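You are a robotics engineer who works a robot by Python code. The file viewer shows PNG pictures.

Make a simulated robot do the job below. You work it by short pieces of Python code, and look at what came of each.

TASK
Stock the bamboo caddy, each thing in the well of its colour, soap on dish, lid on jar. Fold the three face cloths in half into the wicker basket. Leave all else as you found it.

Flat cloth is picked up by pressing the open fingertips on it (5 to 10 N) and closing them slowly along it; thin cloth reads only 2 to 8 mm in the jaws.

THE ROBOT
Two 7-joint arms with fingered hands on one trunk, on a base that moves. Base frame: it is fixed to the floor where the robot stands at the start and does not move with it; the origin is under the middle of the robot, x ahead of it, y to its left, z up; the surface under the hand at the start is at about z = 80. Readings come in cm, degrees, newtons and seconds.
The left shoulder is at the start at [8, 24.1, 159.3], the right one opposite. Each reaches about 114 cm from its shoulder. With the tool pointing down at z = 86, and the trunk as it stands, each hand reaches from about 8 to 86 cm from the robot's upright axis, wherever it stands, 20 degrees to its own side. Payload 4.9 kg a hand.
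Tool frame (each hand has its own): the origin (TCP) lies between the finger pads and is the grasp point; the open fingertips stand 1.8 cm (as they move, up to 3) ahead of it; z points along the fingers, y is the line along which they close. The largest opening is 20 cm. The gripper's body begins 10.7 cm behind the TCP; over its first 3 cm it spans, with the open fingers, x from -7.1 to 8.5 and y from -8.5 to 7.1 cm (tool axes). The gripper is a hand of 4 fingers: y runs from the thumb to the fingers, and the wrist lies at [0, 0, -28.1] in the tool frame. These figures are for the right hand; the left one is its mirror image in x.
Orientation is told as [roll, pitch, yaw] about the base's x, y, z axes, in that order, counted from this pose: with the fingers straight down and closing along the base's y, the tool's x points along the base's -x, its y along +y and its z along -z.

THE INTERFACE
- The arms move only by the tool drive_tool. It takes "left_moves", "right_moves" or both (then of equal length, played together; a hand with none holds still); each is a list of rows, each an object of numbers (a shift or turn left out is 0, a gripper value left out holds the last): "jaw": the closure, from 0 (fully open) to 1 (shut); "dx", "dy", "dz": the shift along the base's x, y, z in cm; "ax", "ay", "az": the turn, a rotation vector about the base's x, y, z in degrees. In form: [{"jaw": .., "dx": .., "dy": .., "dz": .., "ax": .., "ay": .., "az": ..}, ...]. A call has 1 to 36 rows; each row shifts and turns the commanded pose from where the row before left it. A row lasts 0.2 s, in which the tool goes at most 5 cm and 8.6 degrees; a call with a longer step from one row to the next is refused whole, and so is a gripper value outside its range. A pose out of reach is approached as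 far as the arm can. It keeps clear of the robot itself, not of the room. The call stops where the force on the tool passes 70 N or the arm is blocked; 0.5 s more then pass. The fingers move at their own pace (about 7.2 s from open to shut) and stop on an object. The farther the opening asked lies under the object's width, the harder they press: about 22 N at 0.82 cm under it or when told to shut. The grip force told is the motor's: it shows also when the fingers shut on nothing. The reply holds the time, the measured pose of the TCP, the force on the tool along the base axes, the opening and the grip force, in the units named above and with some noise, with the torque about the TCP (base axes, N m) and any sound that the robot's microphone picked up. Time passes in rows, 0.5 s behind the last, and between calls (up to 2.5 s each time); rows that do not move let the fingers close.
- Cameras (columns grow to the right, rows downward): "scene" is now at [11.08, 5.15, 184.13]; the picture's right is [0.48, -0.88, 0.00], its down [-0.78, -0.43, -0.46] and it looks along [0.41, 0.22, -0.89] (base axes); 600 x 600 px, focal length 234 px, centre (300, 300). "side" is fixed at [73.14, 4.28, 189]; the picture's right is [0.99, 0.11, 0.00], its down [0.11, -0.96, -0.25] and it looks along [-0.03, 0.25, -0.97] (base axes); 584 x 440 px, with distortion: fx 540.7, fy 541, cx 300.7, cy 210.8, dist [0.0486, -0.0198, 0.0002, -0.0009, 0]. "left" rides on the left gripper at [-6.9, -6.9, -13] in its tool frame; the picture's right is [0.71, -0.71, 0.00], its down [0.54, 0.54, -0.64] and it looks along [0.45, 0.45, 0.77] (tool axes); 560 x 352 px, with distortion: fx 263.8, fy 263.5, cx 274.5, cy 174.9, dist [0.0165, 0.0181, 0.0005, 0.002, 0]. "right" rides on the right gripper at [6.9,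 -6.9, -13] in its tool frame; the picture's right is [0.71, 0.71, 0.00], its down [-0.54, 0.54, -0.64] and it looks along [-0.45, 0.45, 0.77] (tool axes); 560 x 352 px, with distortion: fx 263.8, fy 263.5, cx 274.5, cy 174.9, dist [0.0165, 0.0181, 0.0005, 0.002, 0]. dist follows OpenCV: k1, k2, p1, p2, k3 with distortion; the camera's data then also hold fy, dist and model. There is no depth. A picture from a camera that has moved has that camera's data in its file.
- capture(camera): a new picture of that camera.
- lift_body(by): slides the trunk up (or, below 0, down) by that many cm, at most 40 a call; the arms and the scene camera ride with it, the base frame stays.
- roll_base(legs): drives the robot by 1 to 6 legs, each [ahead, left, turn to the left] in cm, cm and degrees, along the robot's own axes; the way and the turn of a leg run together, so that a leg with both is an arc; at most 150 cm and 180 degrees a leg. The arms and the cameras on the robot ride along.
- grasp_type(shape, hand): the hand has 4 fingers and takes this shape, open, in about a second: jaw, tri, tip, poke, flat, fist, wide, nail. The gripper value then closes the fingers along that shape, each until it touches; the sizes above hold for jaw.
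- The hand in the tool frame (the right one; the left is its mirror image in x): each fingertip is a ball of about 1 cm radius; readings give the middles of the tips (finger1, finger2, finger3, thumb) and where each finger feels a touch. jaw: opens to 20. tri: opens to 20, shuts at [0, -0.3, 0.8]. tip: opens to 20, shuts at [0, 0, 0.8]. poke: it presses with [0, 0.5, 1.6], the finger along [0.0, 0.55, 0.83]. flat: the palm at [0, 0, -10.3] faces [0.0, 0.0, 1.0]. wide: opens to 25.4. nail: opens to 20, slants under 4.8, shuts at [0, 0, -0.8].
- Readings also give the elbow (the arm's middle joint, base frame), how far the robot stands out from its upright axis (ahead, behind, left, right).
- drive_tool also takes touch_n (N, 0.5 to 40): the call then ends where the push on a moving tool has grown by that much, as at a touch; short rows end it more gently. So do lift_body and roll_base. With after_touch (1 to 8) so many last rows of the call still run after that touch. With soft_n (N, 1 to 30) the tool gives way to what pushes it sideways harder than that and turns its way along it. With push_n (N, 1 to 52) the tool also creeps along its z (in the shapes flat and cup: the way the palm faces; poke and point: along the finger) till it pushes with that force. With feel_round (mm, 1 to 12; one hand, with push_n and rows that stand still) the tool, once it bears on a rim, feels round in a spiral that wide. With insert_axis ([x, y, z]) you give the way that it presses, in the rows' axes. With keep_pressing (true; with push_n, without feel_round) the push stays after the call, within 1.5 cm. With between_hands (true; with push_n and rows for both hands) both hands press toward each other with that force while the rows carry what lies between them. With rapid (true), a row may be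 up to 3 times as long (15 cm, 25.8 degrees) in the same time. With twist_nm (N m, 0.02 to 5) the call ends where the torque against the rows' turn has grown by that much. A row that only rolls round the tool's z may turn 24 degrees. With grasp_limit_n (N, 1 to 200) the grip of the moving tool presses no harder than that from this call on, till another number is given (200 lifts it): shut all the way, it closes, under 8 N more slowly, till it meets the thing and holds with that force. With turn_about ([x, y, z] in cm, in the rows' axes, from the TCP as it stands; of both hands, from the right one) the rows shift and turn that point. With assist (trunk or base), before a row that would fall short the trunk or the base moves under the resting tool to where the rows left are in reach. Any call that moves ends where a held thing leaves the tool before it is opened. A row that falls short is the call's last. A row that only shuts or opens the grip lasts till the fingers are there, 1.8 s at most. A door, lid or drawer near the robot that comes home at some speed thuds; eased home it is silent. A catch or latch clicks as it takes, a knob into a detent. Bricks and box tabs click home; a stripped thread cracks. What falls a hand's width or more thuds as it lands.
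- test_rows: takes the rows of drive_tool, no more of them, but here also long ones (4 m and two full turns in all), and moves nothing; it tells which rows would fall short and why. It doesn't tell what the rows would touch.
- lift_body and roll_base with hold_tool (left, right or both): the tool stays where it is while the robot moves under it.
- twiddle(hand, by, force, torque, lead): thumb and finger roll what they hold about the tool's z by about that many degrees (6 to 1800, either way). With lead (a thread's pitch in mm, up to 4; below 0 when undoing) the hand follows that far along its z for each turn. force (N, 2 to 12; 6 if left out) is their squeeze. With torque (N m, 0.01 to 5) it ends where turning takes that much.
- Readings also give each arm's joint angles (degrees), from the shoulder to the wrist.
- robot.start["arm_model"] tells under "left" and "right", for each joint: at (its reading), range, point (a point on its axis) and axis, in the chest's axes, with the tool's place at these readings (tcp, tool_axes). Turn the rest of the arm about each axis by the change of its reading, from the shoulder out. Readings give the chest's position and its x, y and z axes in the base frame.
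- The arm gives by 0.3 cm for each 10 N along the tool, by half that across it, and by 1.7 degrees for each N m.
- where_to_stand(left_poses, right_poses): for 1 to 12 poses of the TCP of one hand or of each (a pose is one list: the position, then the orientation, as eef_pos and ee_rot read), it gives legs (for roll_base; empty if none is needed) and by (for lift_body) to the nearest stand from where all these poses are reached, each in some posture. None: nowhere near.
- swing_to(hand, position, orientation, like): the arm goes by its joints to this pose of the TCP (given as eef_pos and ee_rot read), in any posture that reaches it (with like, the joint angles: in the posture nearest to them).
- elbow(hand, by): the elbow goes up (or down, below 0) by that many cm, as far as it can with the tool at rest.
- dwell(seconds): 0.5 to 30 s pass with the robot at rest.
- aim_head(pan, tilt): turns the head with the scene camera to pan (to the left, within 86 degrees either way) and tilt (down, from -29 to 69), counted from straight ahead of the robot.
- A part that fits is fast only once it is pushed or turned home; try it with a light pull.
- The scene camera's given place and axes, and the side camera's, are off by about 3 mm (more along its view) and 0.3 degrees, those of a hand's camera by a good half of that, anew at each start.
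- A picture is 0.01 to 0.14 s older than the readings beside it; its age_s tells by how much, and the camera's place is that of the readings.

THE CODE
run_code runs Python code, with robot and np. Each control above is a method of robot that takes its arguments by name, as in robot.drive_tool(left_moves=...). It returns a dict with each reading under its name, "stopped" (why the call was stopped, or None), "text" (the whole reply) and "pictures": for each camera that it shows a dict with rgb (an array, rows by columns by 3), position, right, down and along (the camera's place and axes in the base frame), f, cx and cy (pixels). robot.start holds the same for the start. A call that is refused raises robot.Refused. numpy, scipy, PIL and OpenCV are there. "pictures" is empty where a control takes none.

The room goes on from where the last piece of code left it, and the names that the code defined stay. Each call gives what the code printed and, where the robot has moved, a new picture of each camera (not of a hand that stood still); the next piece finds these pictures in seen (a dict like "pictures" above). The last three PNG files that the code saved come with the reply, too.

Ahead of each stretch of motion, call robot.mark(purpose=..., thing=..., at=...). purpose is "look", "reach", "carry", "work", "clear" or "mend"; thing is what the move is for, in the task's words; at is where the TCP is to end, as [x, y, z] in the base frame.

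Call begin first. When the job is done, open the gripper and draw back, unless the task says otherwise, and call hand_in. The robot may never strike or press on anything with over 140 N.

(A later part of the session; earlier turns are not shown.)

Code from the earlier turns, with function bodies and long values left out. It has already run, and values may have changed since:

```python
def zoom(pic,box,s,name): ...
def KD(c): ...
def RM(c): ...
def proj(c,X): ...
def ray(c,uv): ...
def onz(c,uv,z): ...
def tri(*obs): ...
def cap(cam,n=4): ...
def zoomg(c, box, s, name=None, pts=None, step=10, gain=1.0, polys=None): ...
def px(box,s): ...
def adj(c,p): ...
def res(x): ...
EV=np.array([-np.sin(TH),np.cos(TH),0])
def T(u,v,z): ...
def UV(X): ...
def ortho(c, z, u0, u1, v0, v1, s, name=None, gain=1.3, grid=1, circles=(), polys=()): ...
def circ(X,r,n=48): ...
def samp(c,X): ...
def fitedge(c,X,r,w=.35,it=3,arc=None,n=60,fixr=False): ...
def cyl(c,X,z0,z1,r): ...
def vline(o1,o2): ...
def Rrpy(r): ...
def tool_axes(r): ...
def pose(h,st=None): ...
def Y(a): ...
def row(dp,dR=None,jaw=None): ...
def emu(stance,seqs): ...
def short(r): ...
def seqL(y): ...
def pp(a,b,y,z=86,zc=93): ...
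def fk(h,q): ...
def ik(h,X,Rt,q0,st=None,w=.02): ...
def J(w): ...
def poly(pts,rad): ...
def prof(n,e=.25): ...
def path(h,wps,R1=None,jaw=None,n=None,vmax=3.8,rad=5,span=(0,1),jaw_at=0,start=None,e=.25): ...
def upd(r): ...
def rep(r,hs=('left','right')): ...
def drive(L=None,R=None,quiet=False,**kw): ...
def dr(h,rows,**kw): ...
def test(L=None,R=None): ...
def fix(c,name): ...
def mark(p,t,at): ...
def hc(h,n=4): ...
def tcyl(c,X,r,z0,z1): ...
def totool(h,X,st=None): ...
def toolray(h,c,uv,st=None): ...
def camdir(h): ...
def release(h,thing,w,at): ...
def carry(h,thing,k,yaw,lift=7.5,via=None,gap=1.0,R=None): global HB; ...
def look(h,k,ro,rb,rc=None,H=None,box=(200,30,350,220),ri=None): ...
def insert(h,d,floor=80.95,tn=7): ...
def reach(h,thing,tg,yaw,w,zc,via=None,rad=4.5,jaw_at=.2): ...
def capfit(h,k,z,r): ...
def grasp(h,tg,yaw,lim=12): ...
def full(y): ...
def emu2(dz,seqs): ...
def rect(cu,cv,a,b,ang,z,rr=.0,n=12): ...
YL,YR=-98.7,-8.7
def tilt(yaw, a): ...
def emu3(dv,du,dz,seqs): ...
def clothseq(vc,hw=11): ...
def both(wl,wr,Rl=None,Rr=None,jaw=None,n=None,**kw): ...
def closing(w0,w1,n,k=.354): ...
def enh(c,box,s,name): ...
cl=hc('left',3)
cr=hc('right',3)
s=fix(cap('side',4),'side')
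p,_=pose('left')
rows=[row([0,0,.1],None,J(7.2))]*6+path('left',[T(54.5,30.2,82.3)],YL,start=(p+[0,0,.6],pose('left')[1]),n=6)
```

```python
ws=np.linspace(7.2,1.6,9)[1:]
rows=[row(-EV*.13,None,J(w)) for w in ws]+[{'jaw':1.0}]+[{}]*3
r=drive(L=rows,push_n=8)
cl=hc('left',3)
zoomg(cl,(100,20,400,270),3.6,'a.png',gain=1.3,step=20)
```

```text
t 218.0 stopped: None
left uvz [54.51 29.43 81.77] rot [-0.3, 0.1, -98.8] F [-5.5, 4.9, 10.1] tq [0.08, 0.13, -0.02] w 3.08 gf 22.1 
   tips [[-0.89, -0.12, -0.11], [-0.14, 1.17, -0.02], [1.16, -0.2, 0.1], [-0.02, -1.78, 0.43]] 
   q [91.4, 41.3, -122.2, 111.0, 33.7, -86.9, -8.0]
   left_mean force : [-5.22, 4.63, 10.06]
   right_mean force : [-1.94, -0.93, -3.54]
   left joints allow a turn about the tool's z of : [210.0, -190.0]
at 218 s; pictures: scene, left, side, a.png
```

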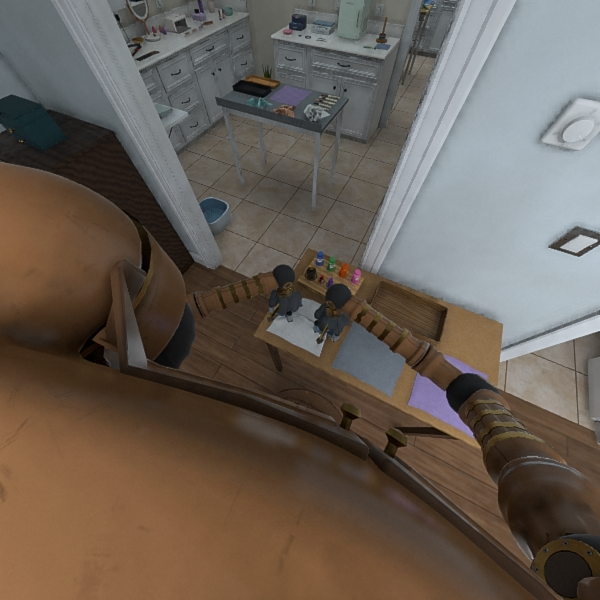

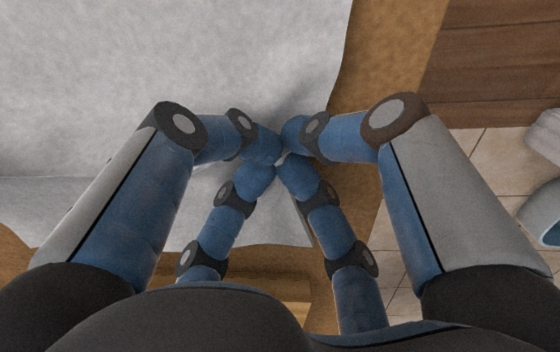

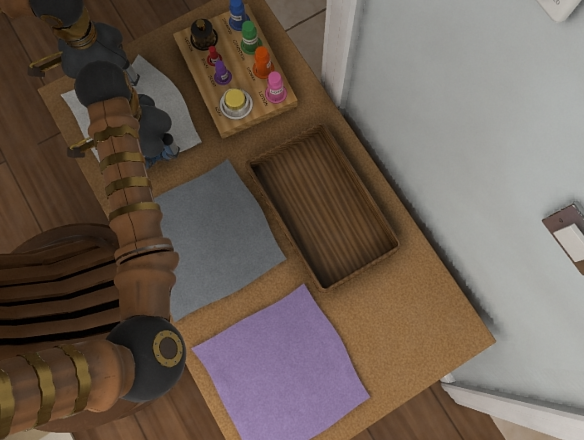

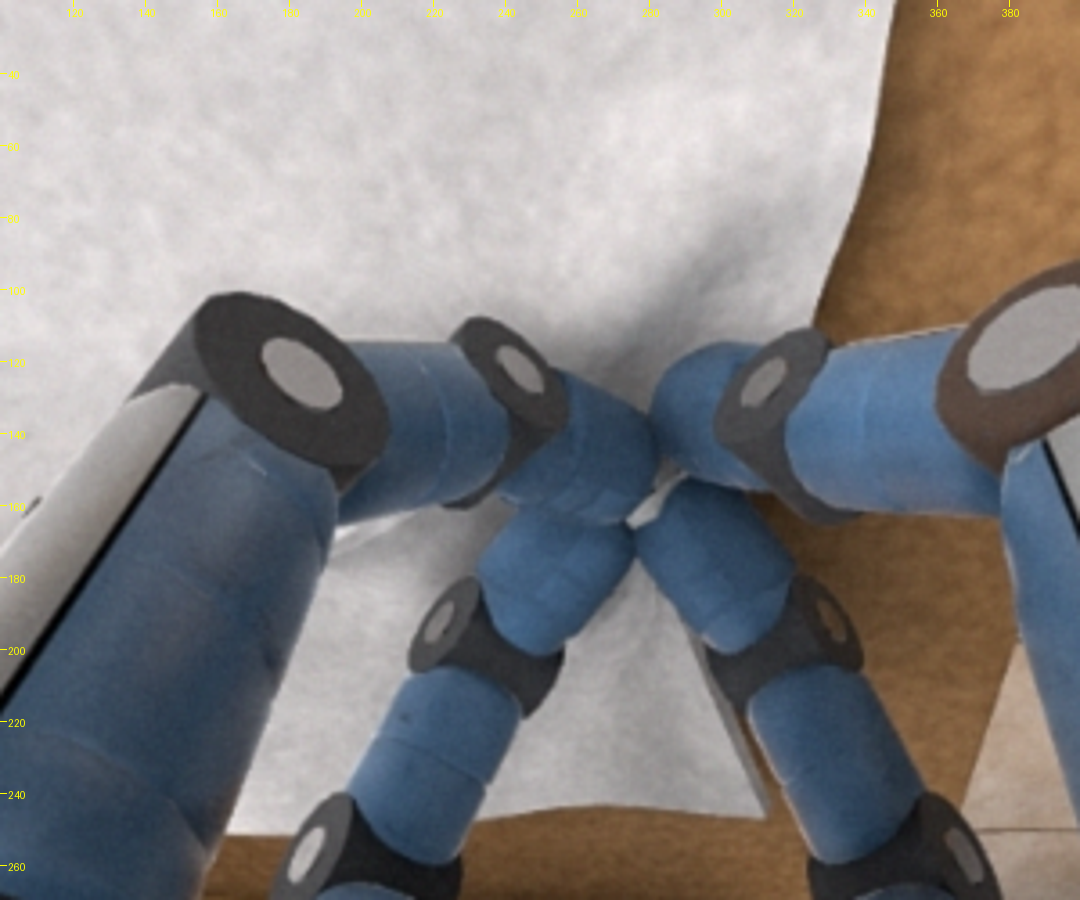

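```python
mark('work','white face cloth',T(54.7,29.4,95))
Lr,Rr_=both([T(54.7,29.35,95)],[T(54.7,9.6,95)],YL,YR,n=14,e=.35)
r=drive(L=Lr,R=Rr_)
sc=fix(cap('scene',4),'scene'); zoomg(sc,(240,250,380,380),7,'a.png',gain=1.4)
```

```text
t 221.2 stopped: None
left uvz [54.75 29.07 94.7 ] rot [0.0, -0.2, -98.8] F [1.5, -1.1, -1.0] tq [0.16, 0.23, -0.09] w 2.93 gf 21.8 
   tips [[-0.94, -0.08, 0.02], [-0.14, 1.17, 0.11], [1.02, -0.23, 0.07], [-0.06, -1.66, 0.46]] 
   q [87.4, 47.1, -112.9, 125.3, 43.1, -99.1, -1.3]
right uvz [54.66  9.6  95.05] rot [0.0, -0.1, -8.7] F [-1.1, 1.9, -1.6] tq [-0.3, -0.23, -0.08] w 2.16 gf 22.3 
   tips [[1.43, -0.07, 0.47], [-0.05, 1.23, 0.28], [-0.82, -0.24, 0.17], [0.0, -1.31, 0.38]] 
   q [20.0, 41.5, -90.9, 107.4, 42.4, -102.3, 36.6]
   left joints allow a turn about the tool's z of : [210.0, -200.0]
   right joints allow a turn about the tool's z of : [160.0, -230.0]
at 221 s; pictures: scene, right, left, side, a.png
```

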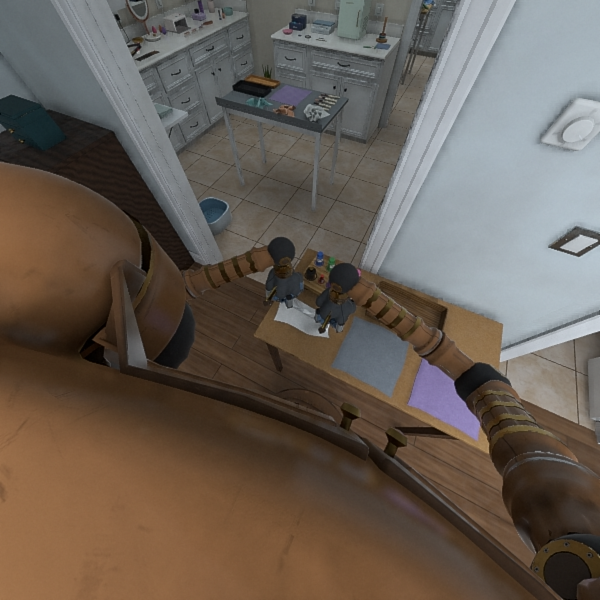

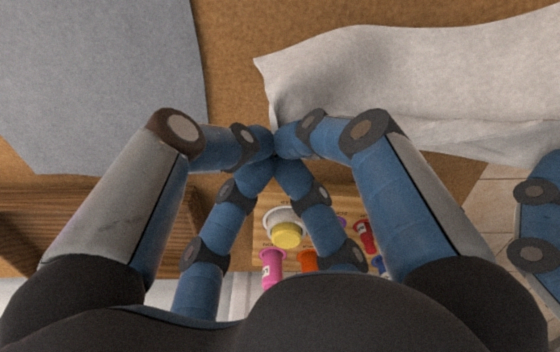

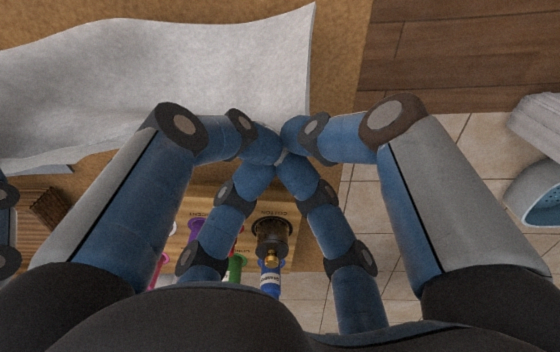

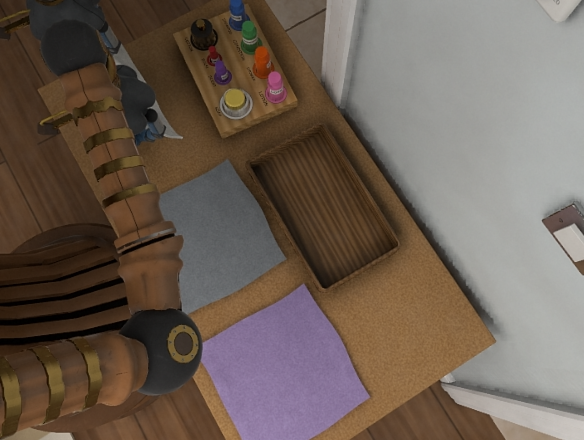

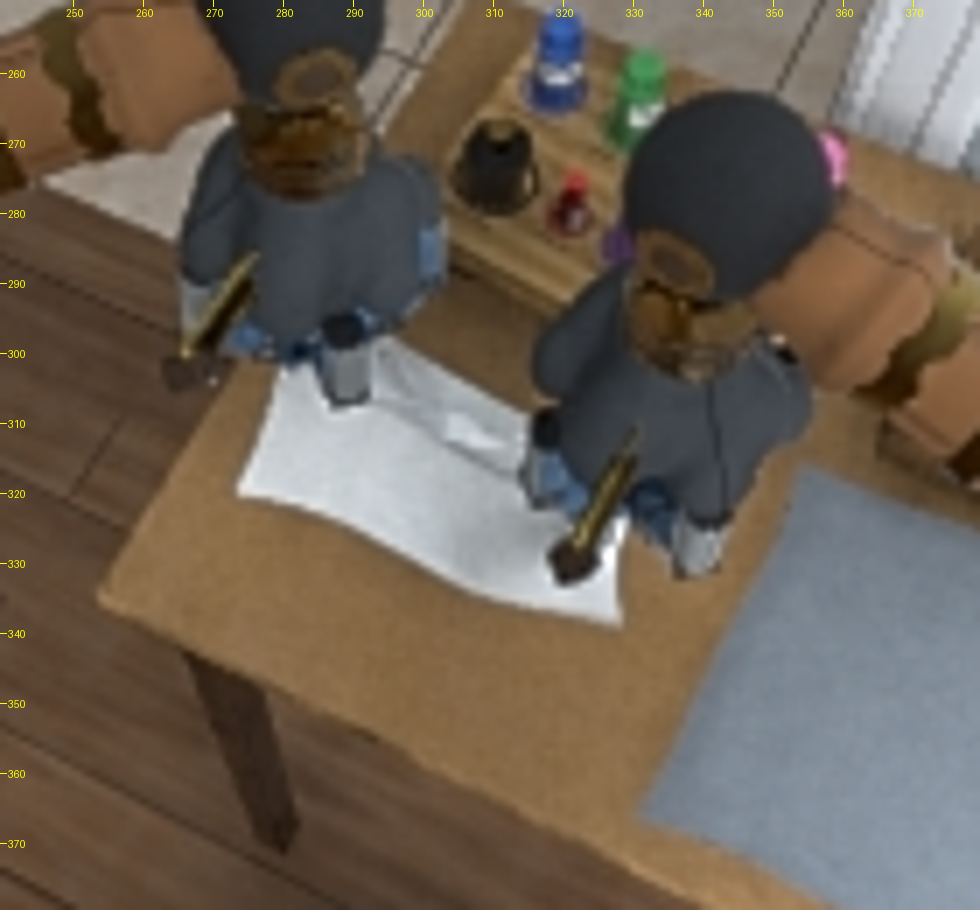

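```python
cl=hc('left',3); cr=hc('right',3); s=fix(cap('side',4),'side')
X,e=tri((cl,(314.5,2)),(sc,(273.2,319.8))); print('near left',UV(X),e)
X,e=tri((cr,(252.5,58.5)),(sc,(328,338.5))); print('near right',UV(X),e)
for z in (82,84,86): print(UV(onz(s,(182,137.5),z)))
zoomg(s,(80,20,200,160),7,'a.png',gain=1.4)
zoomg(cr,(220,0,560,220),3.6,'b.png',gain=1.2,step=20)
zoomg(cl,(0,0,340,220),3.6,'c.png',gain=1.2,step=20)
```

```text
near left [48.2  31.91 82.96] [array([ 0.3, -0.3]), array([ 0.1, -0. ])]
near right [52.1   7.56 82.48] [array([ 1.4, -3.2]), array([ 0.6, -0.4])]
[61.63 10.24 82.  ]
[61.62  9.3  84.  ]
[61.62  8.36 86.  ]
at 223 s; pictures: a.png, b.png, c.png
```

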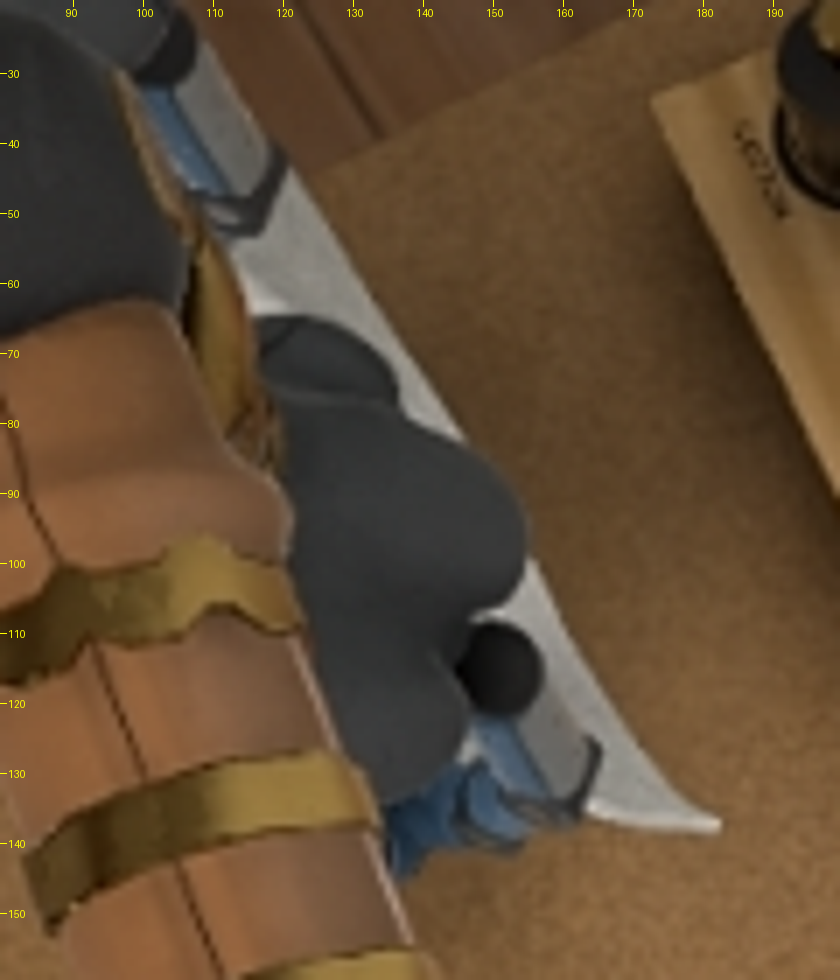

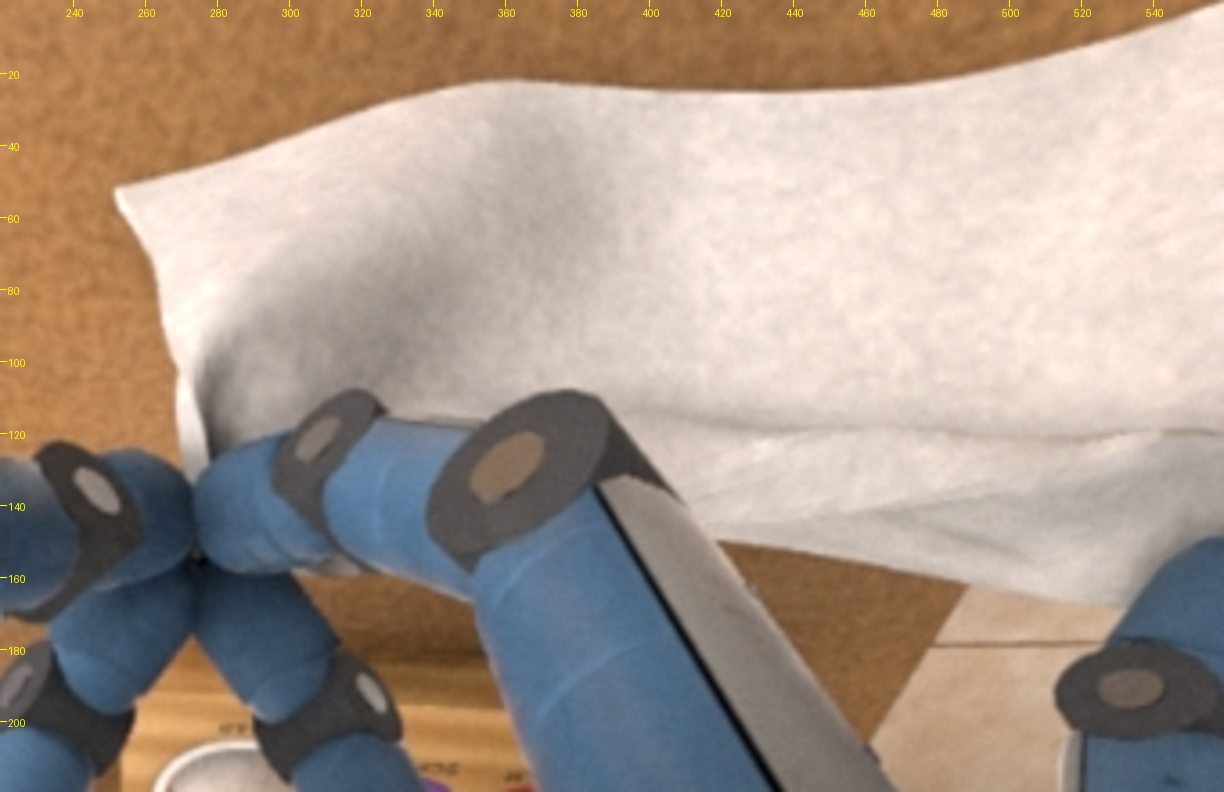

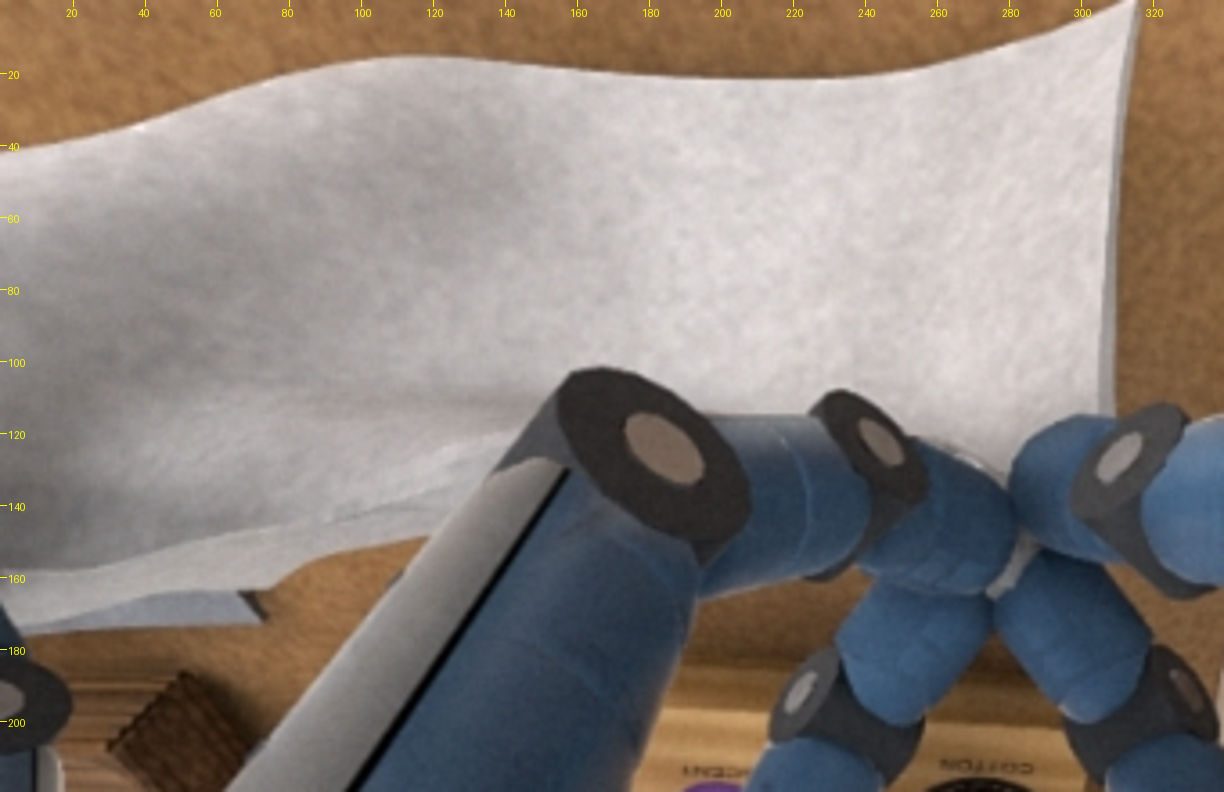

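```python
for dz in (0,-3,-6):
  for tl in (0,6):
    q={h:[(T(u,v,z),tilt(y,tl*t)) for u,z,t in [(60,95,0),(63,93,0),(71,93,0),(79,90,.6),(85.3,86.8,1),(85,83.5,1)]] for h,v,y in(('left',-7.65,YL),('right',-28.15,YR))}
    print(dz,tl,emu3(0,0,dz,q))
```

```text
0 0 ok
0 6 ok
-3 0 ok
-3 6 ok
-6 0 ok
-6 6 ok
at 223 s; pictures: scene, side
```

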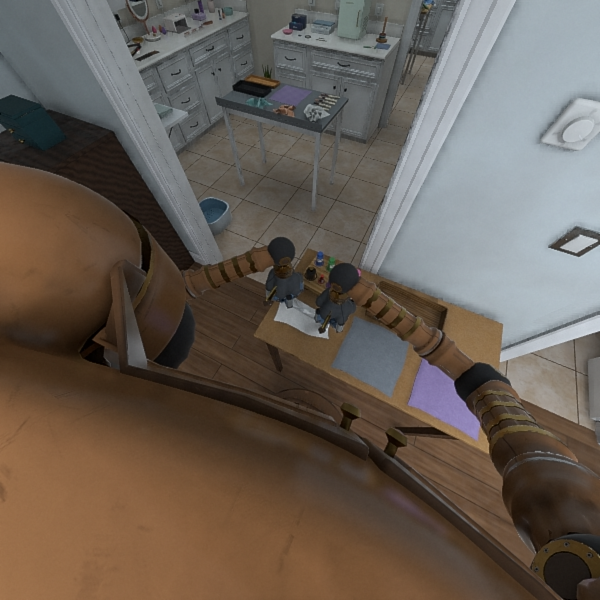

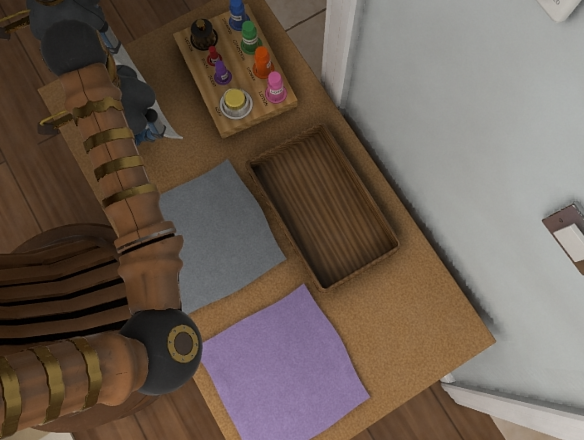

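```python
def wp(v): return [T(57,v,95.5),T(63,v,93.2),T(71,v,93),T(77,v,90.8)]
Lr,Rr_=both(wp(-7.65),wp(-28.15),YL,YR,n=30,rad=[5,3,3],e=.15); print(test(L=Lr,R=Rr_))
mark('carry','white face cloth',T(84.8,-7.65,83.6))
r=drive(L=Lr,R=Rr_)
```

```text
ok
t 229.9 stopped: None
left uvz [77.08 -7.62 90.83] rot [0.5, 0.1, -98.8] F [1.2, 0.0, -0.3] tq [-0.02, 0.08, -0.01] w 2.9 gf 22.1 
   tips [[-0.94, -0.08, 0.02], [-0.14, 1.17, 0.11], [1.02, -0.23, 0.07], [-0.06, -1.66, 0.46]] 
   q [11.0, 51.0, -78.4, 72.7, 49.2, -87.1, 14.1]
right uvz [ 77.01 -28.09  90.83] rot [0.1, 0.0, -8.7] F [-3.4, -2.5, -0.6] tq [0.5, -0.65, -0.15] w 2.16 gf 21.7 
   tips [[1.43, -0.07, 0.47], [-0.05, 1.23, 0.28], [-0.82, -0.24, 0.17], [0.0, -1.31, 0.38]] 
   q [51.3, 56.7, -95.8, 87.3, 56.5, -83.4, -6.1]
   left joints allow a turn about the tool's z of : [190.0, -180.0]
   right joints allow a turn about the tool's z of : [210.0, -170.0]
at 230 s; pictures: scene, right, left, side
```

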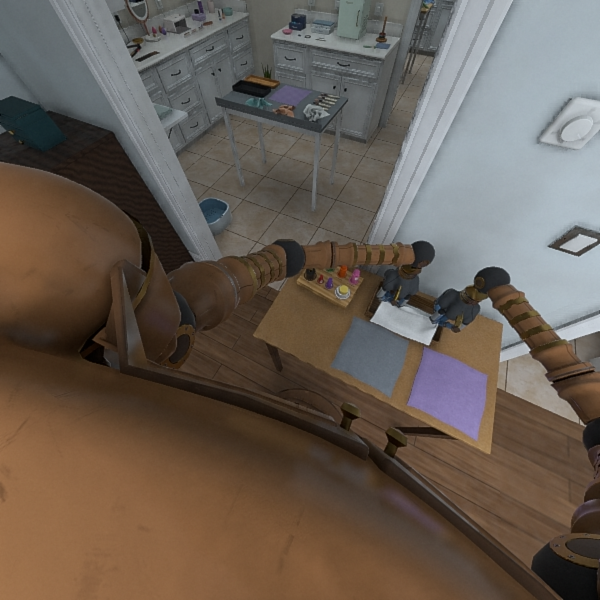

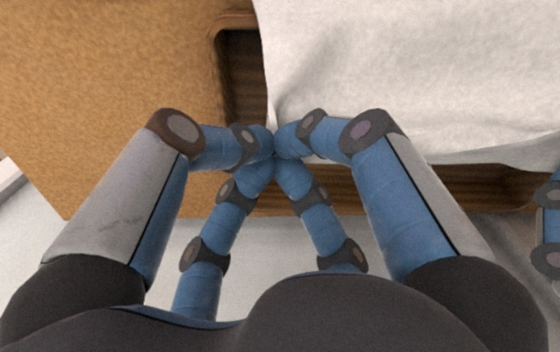

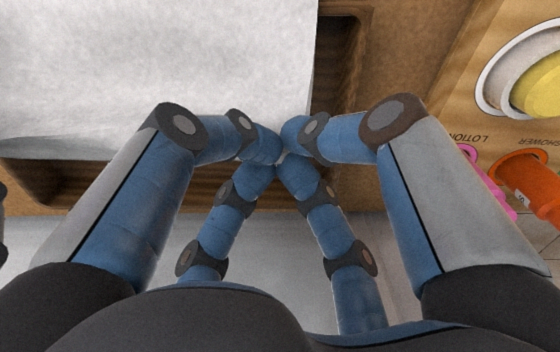

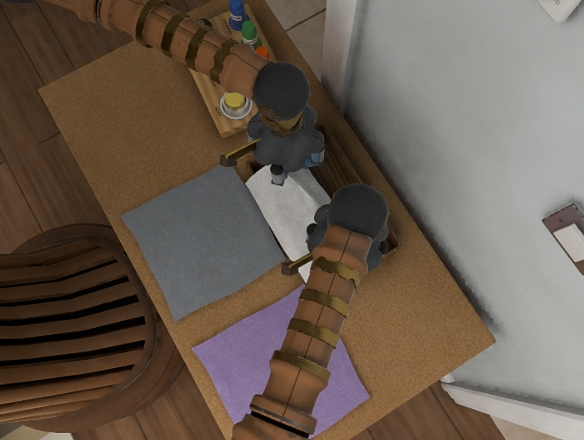

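```python
def wp(v): return [T(82,v,88.6),T(85,v,86.6)]
Lr,Rr_=both(wp(-7.65),wp(-28.15),YL,YR,n=10,rad=2); print(test(L=Lr,R=Rr_))
r=drive(L=Lr,R=Rr_)
s=fix(cap('side',4),'side'); ortho(s,82,66,92,-38,2,26,'a.png',grid=2)
sc=fix(cap('scene',4),'scene'); zoomg(sc,(360,250,480,360),8,'b.png',gain=1.4)
```

```text
ok
t 232.4 stopped: None
left uvz [84.94 -7.63 86.53] rot [-0.2, 0.1, -98.7] F [-0.3, -1.6, -2.2] tq [0.13, -0.21, 0.04] w 2.9 gf 21.9 
   tips [[-0.94, -0.08, 0.02], [-0.14, 1.17, 0.11], [1.02, -0.23, 0.07], [-0.06, -1.66, 0.46]] 
   q [-1.4, 55.5, -72.3, 45.2, 53.4, -77.2, 1.2]
right uvz [ 84.97 -28.12  86.6 ] rot [0.1, 0.0, -8.7] F [-0.8, -2.0, 1.4] tq [0.35, -0.2, 0.06] w 2.16 gf 21.8 
   tips [[1.43, -0.07, 0.47], [-0.05, 1.23, 0.28], [-0.82, -0.24, 0.17], [0.0, -1.31, 0.38]] 
   q [38.4, 57.4, -90.6, 65.4, 59.8, -76.3, -15.0]
   left joints allow a turn about the tool's z of : [170.0, -180.0]
   right joints allow a turn about the tool's z of : [200.0, -160.0]
at 232 s; pictures: scene, right, left, side, a.png, b.png
```

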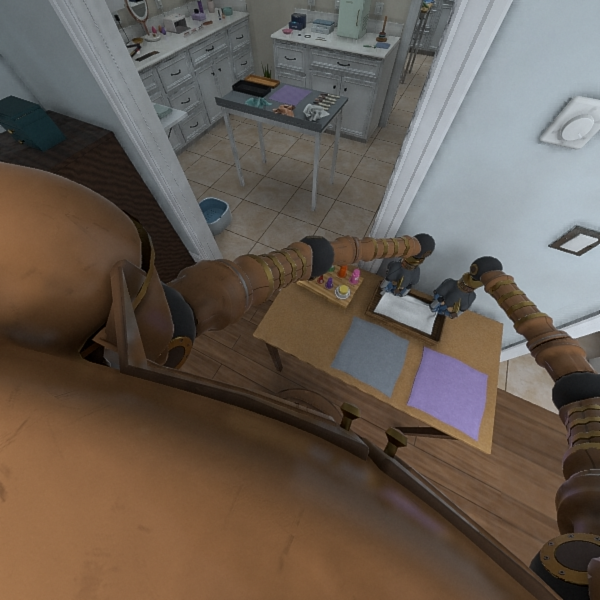

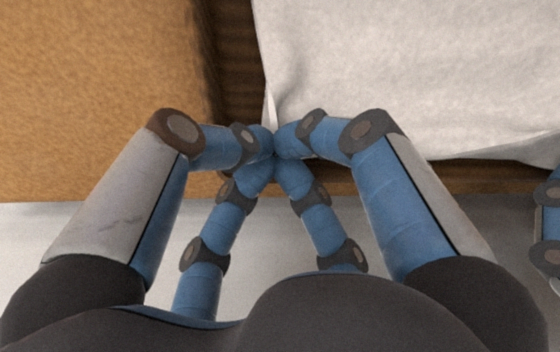

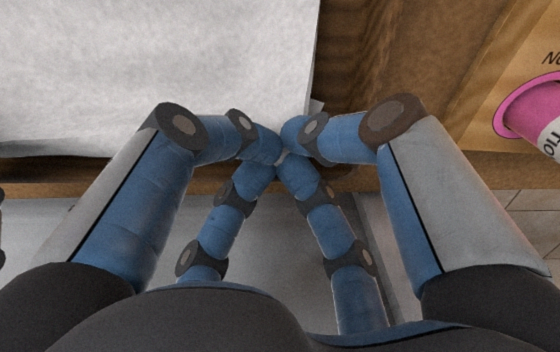

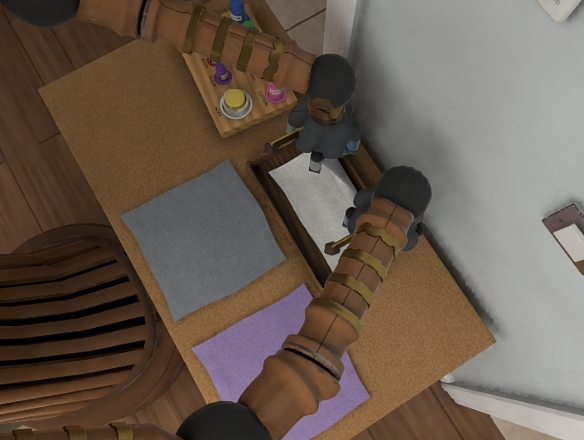

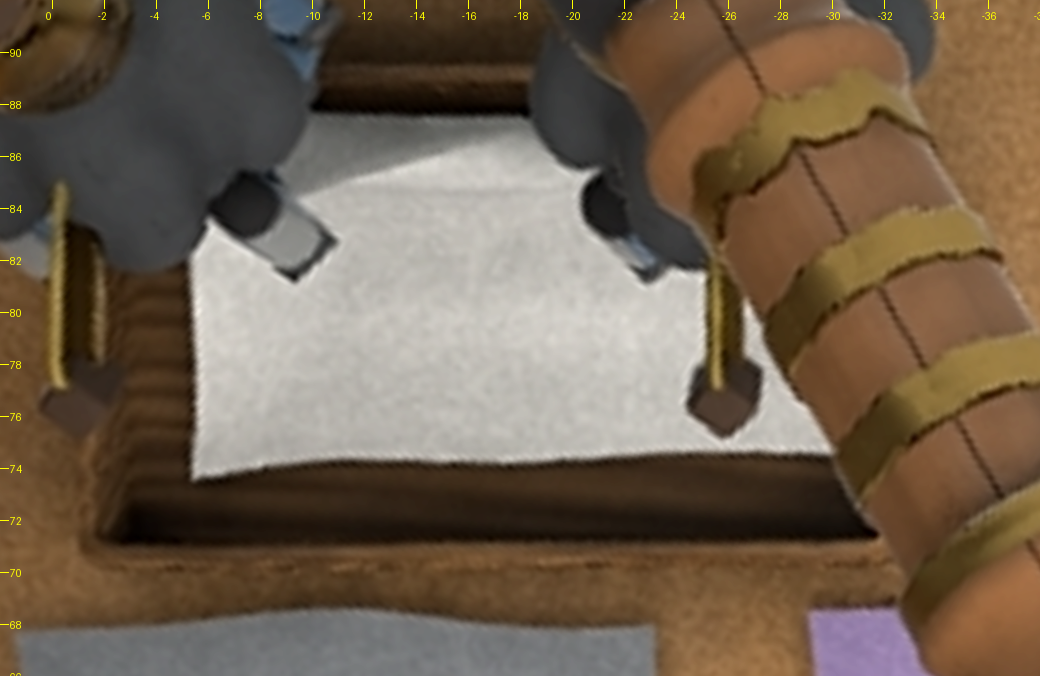

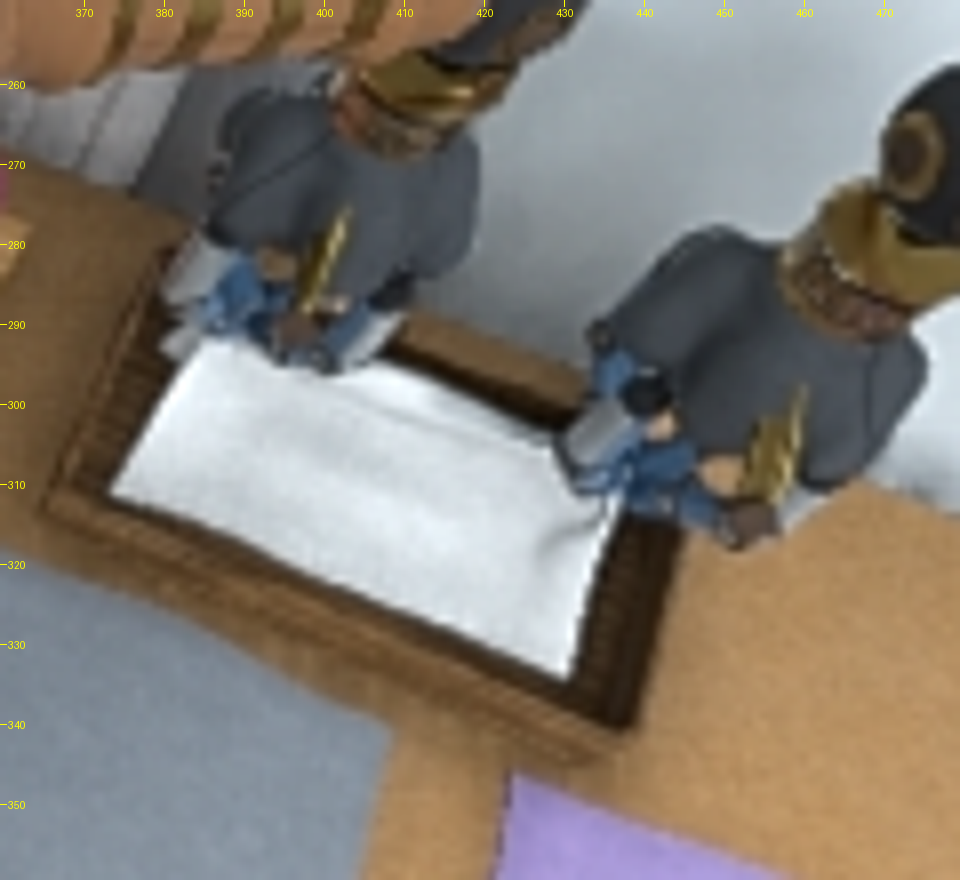

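```python
cl=hc('left',4); cr=hc('right',4); sc=fix(cap('scene',8),'scene')
X,e=tri((cl,(323.5,104.5)),(sc,(379.7,292.3))); print(UV(X),e)
zoomg(cl,(220,0,380,200),5.5,'a.png',gain=1.5,step=20)
zoomg(cr,(190,0,350,200),5.5,'b.png',gain=1.4,step=20)
zoomg(sc,(365,275,450,345),13,'c.png',gain=1.2)
```

```text
[83.72 -4.28 81.65] [array([0.2, 0.2]), array([0., 0.])]
at 232 s; pictures: a.png, b.png, c.png
```

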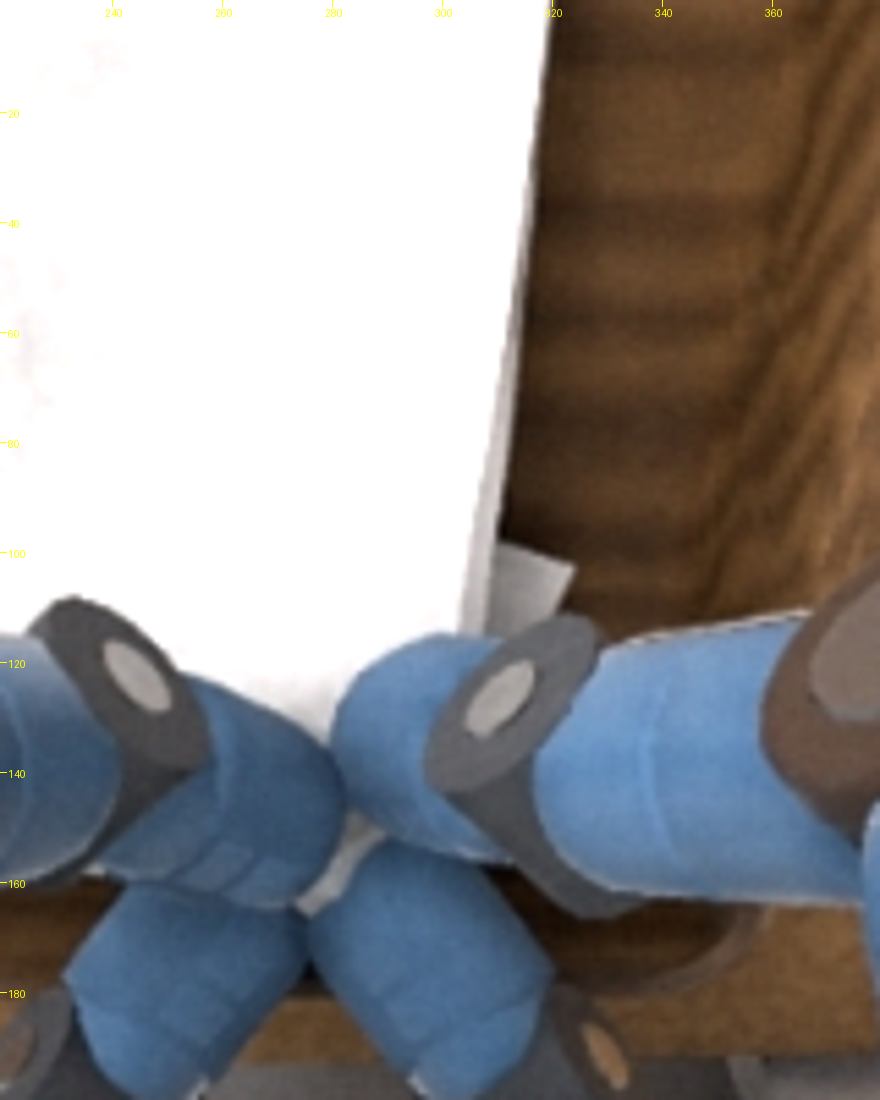

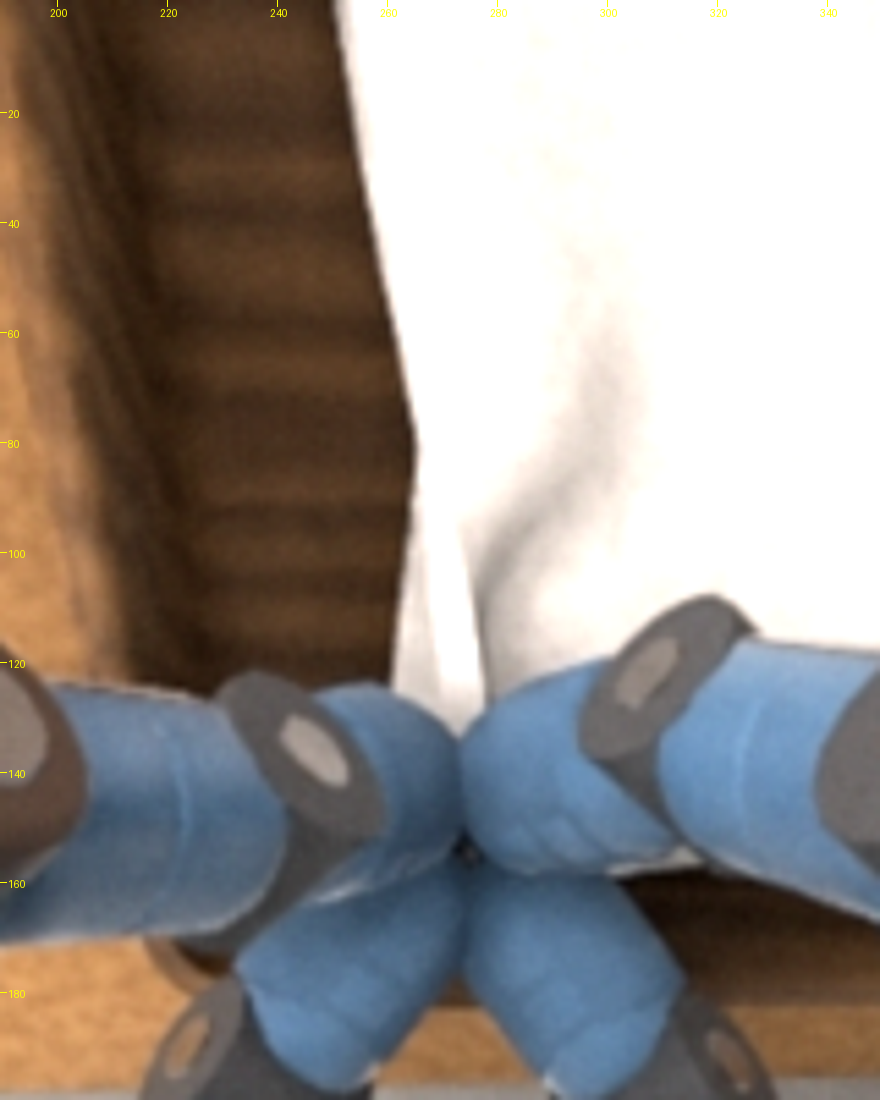

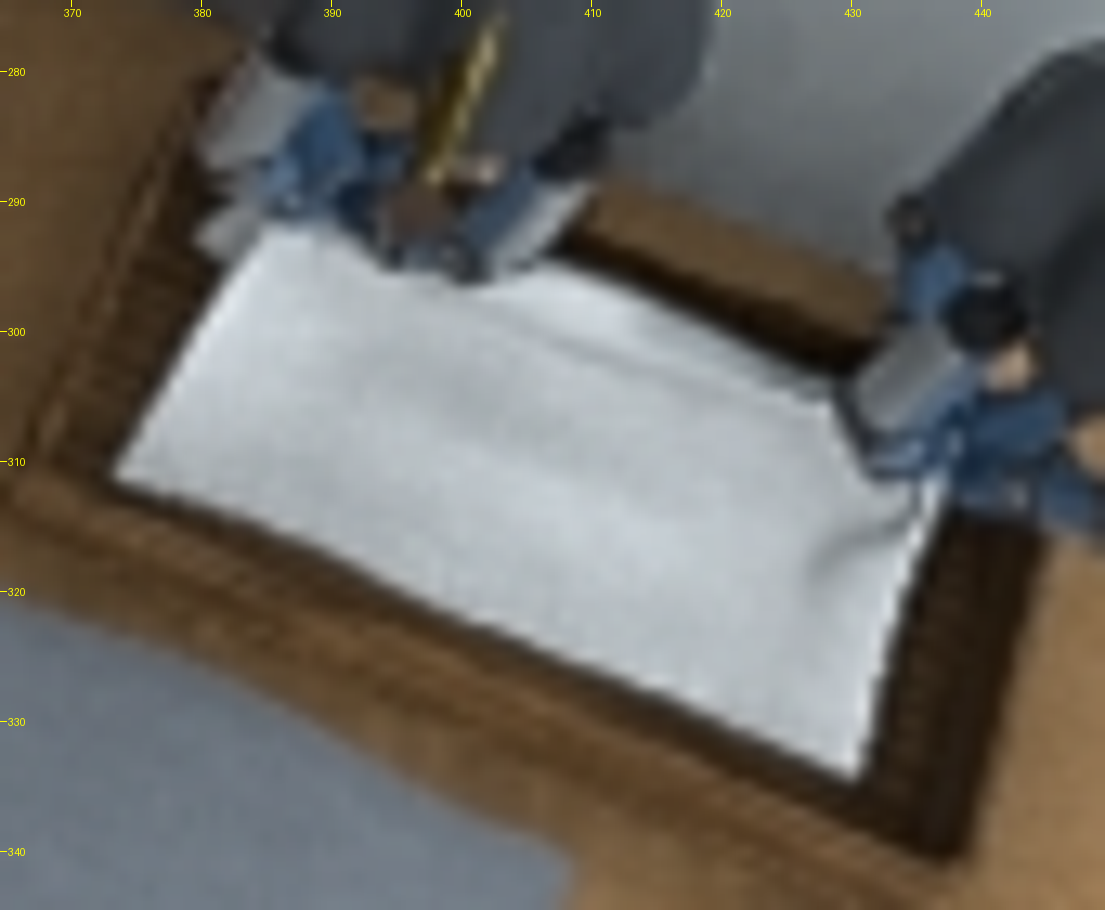

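```python
def wp(v): return [T(83,v,93),T(84,v,98.5)]
Lr,Rr_=both(wp(-7.65),wp(-28.15),tilt(YL,50),tilt(YR,50),n=16,rad=4,span=(.15,1)); print(test(L=Lr,R=Rr_))
mark('mend','white face cloth',T(77,-7.65,83.5))
r=drive(L=Lr,R=Rr_)
robot.dwell(seconds=.5)
s=fix(cap('side',4),'side'); ortho(s,86,66,98,-38,2,26,'a.png',grid=2)
sc=fix(cap('scene',4),'scene'); zoomg(sc,(360,250,480,360),8,'b.png',gain=1.4)
```

```text
ok
t 236.2 stopped: None
left uvz [83.99 -7.7  98.52] rot [40.1, 32.6, -86.4] F [0.8, -2.4, -0.6] tq [0.35, -0.19, 0.31] w 2.71 gf 22.1 
   tips [[-0.79, -0.05, -0.16], [-0.14, 1.24, 0.26], [1.21, -0.06, 0.13], [0.04, -1.66, 0.5]] 
   q [21.2, 49.0, -96.6, 94.1, -1.0, -78.5, 38.6]
right uvz [ 83.94 -28.14  98.52] rot [39.9, -32.7, -20.7] F [-1.1, -1.6, -0.1] tq [0.06, 0.0, -0.03] w 2.0 gf 21.6 
   tips [[1.1, -0.2, 0.34], [-0.16, 1.12, 0.39], [-0.92, -0.22, 0.23], [0.02, -1.26, 0.42]] 
   q [72.5, 46.8, -107.2, 108.4, 6.0, -55.6, 8.5]
   left joints allow a turn about the tool's z of : [270.0, -170.0]
   right joints allow a turn about the tool's z of : [220.0, -260.0]
at 237 s; pictures: scene, right, left, side, a.png, b.png
```

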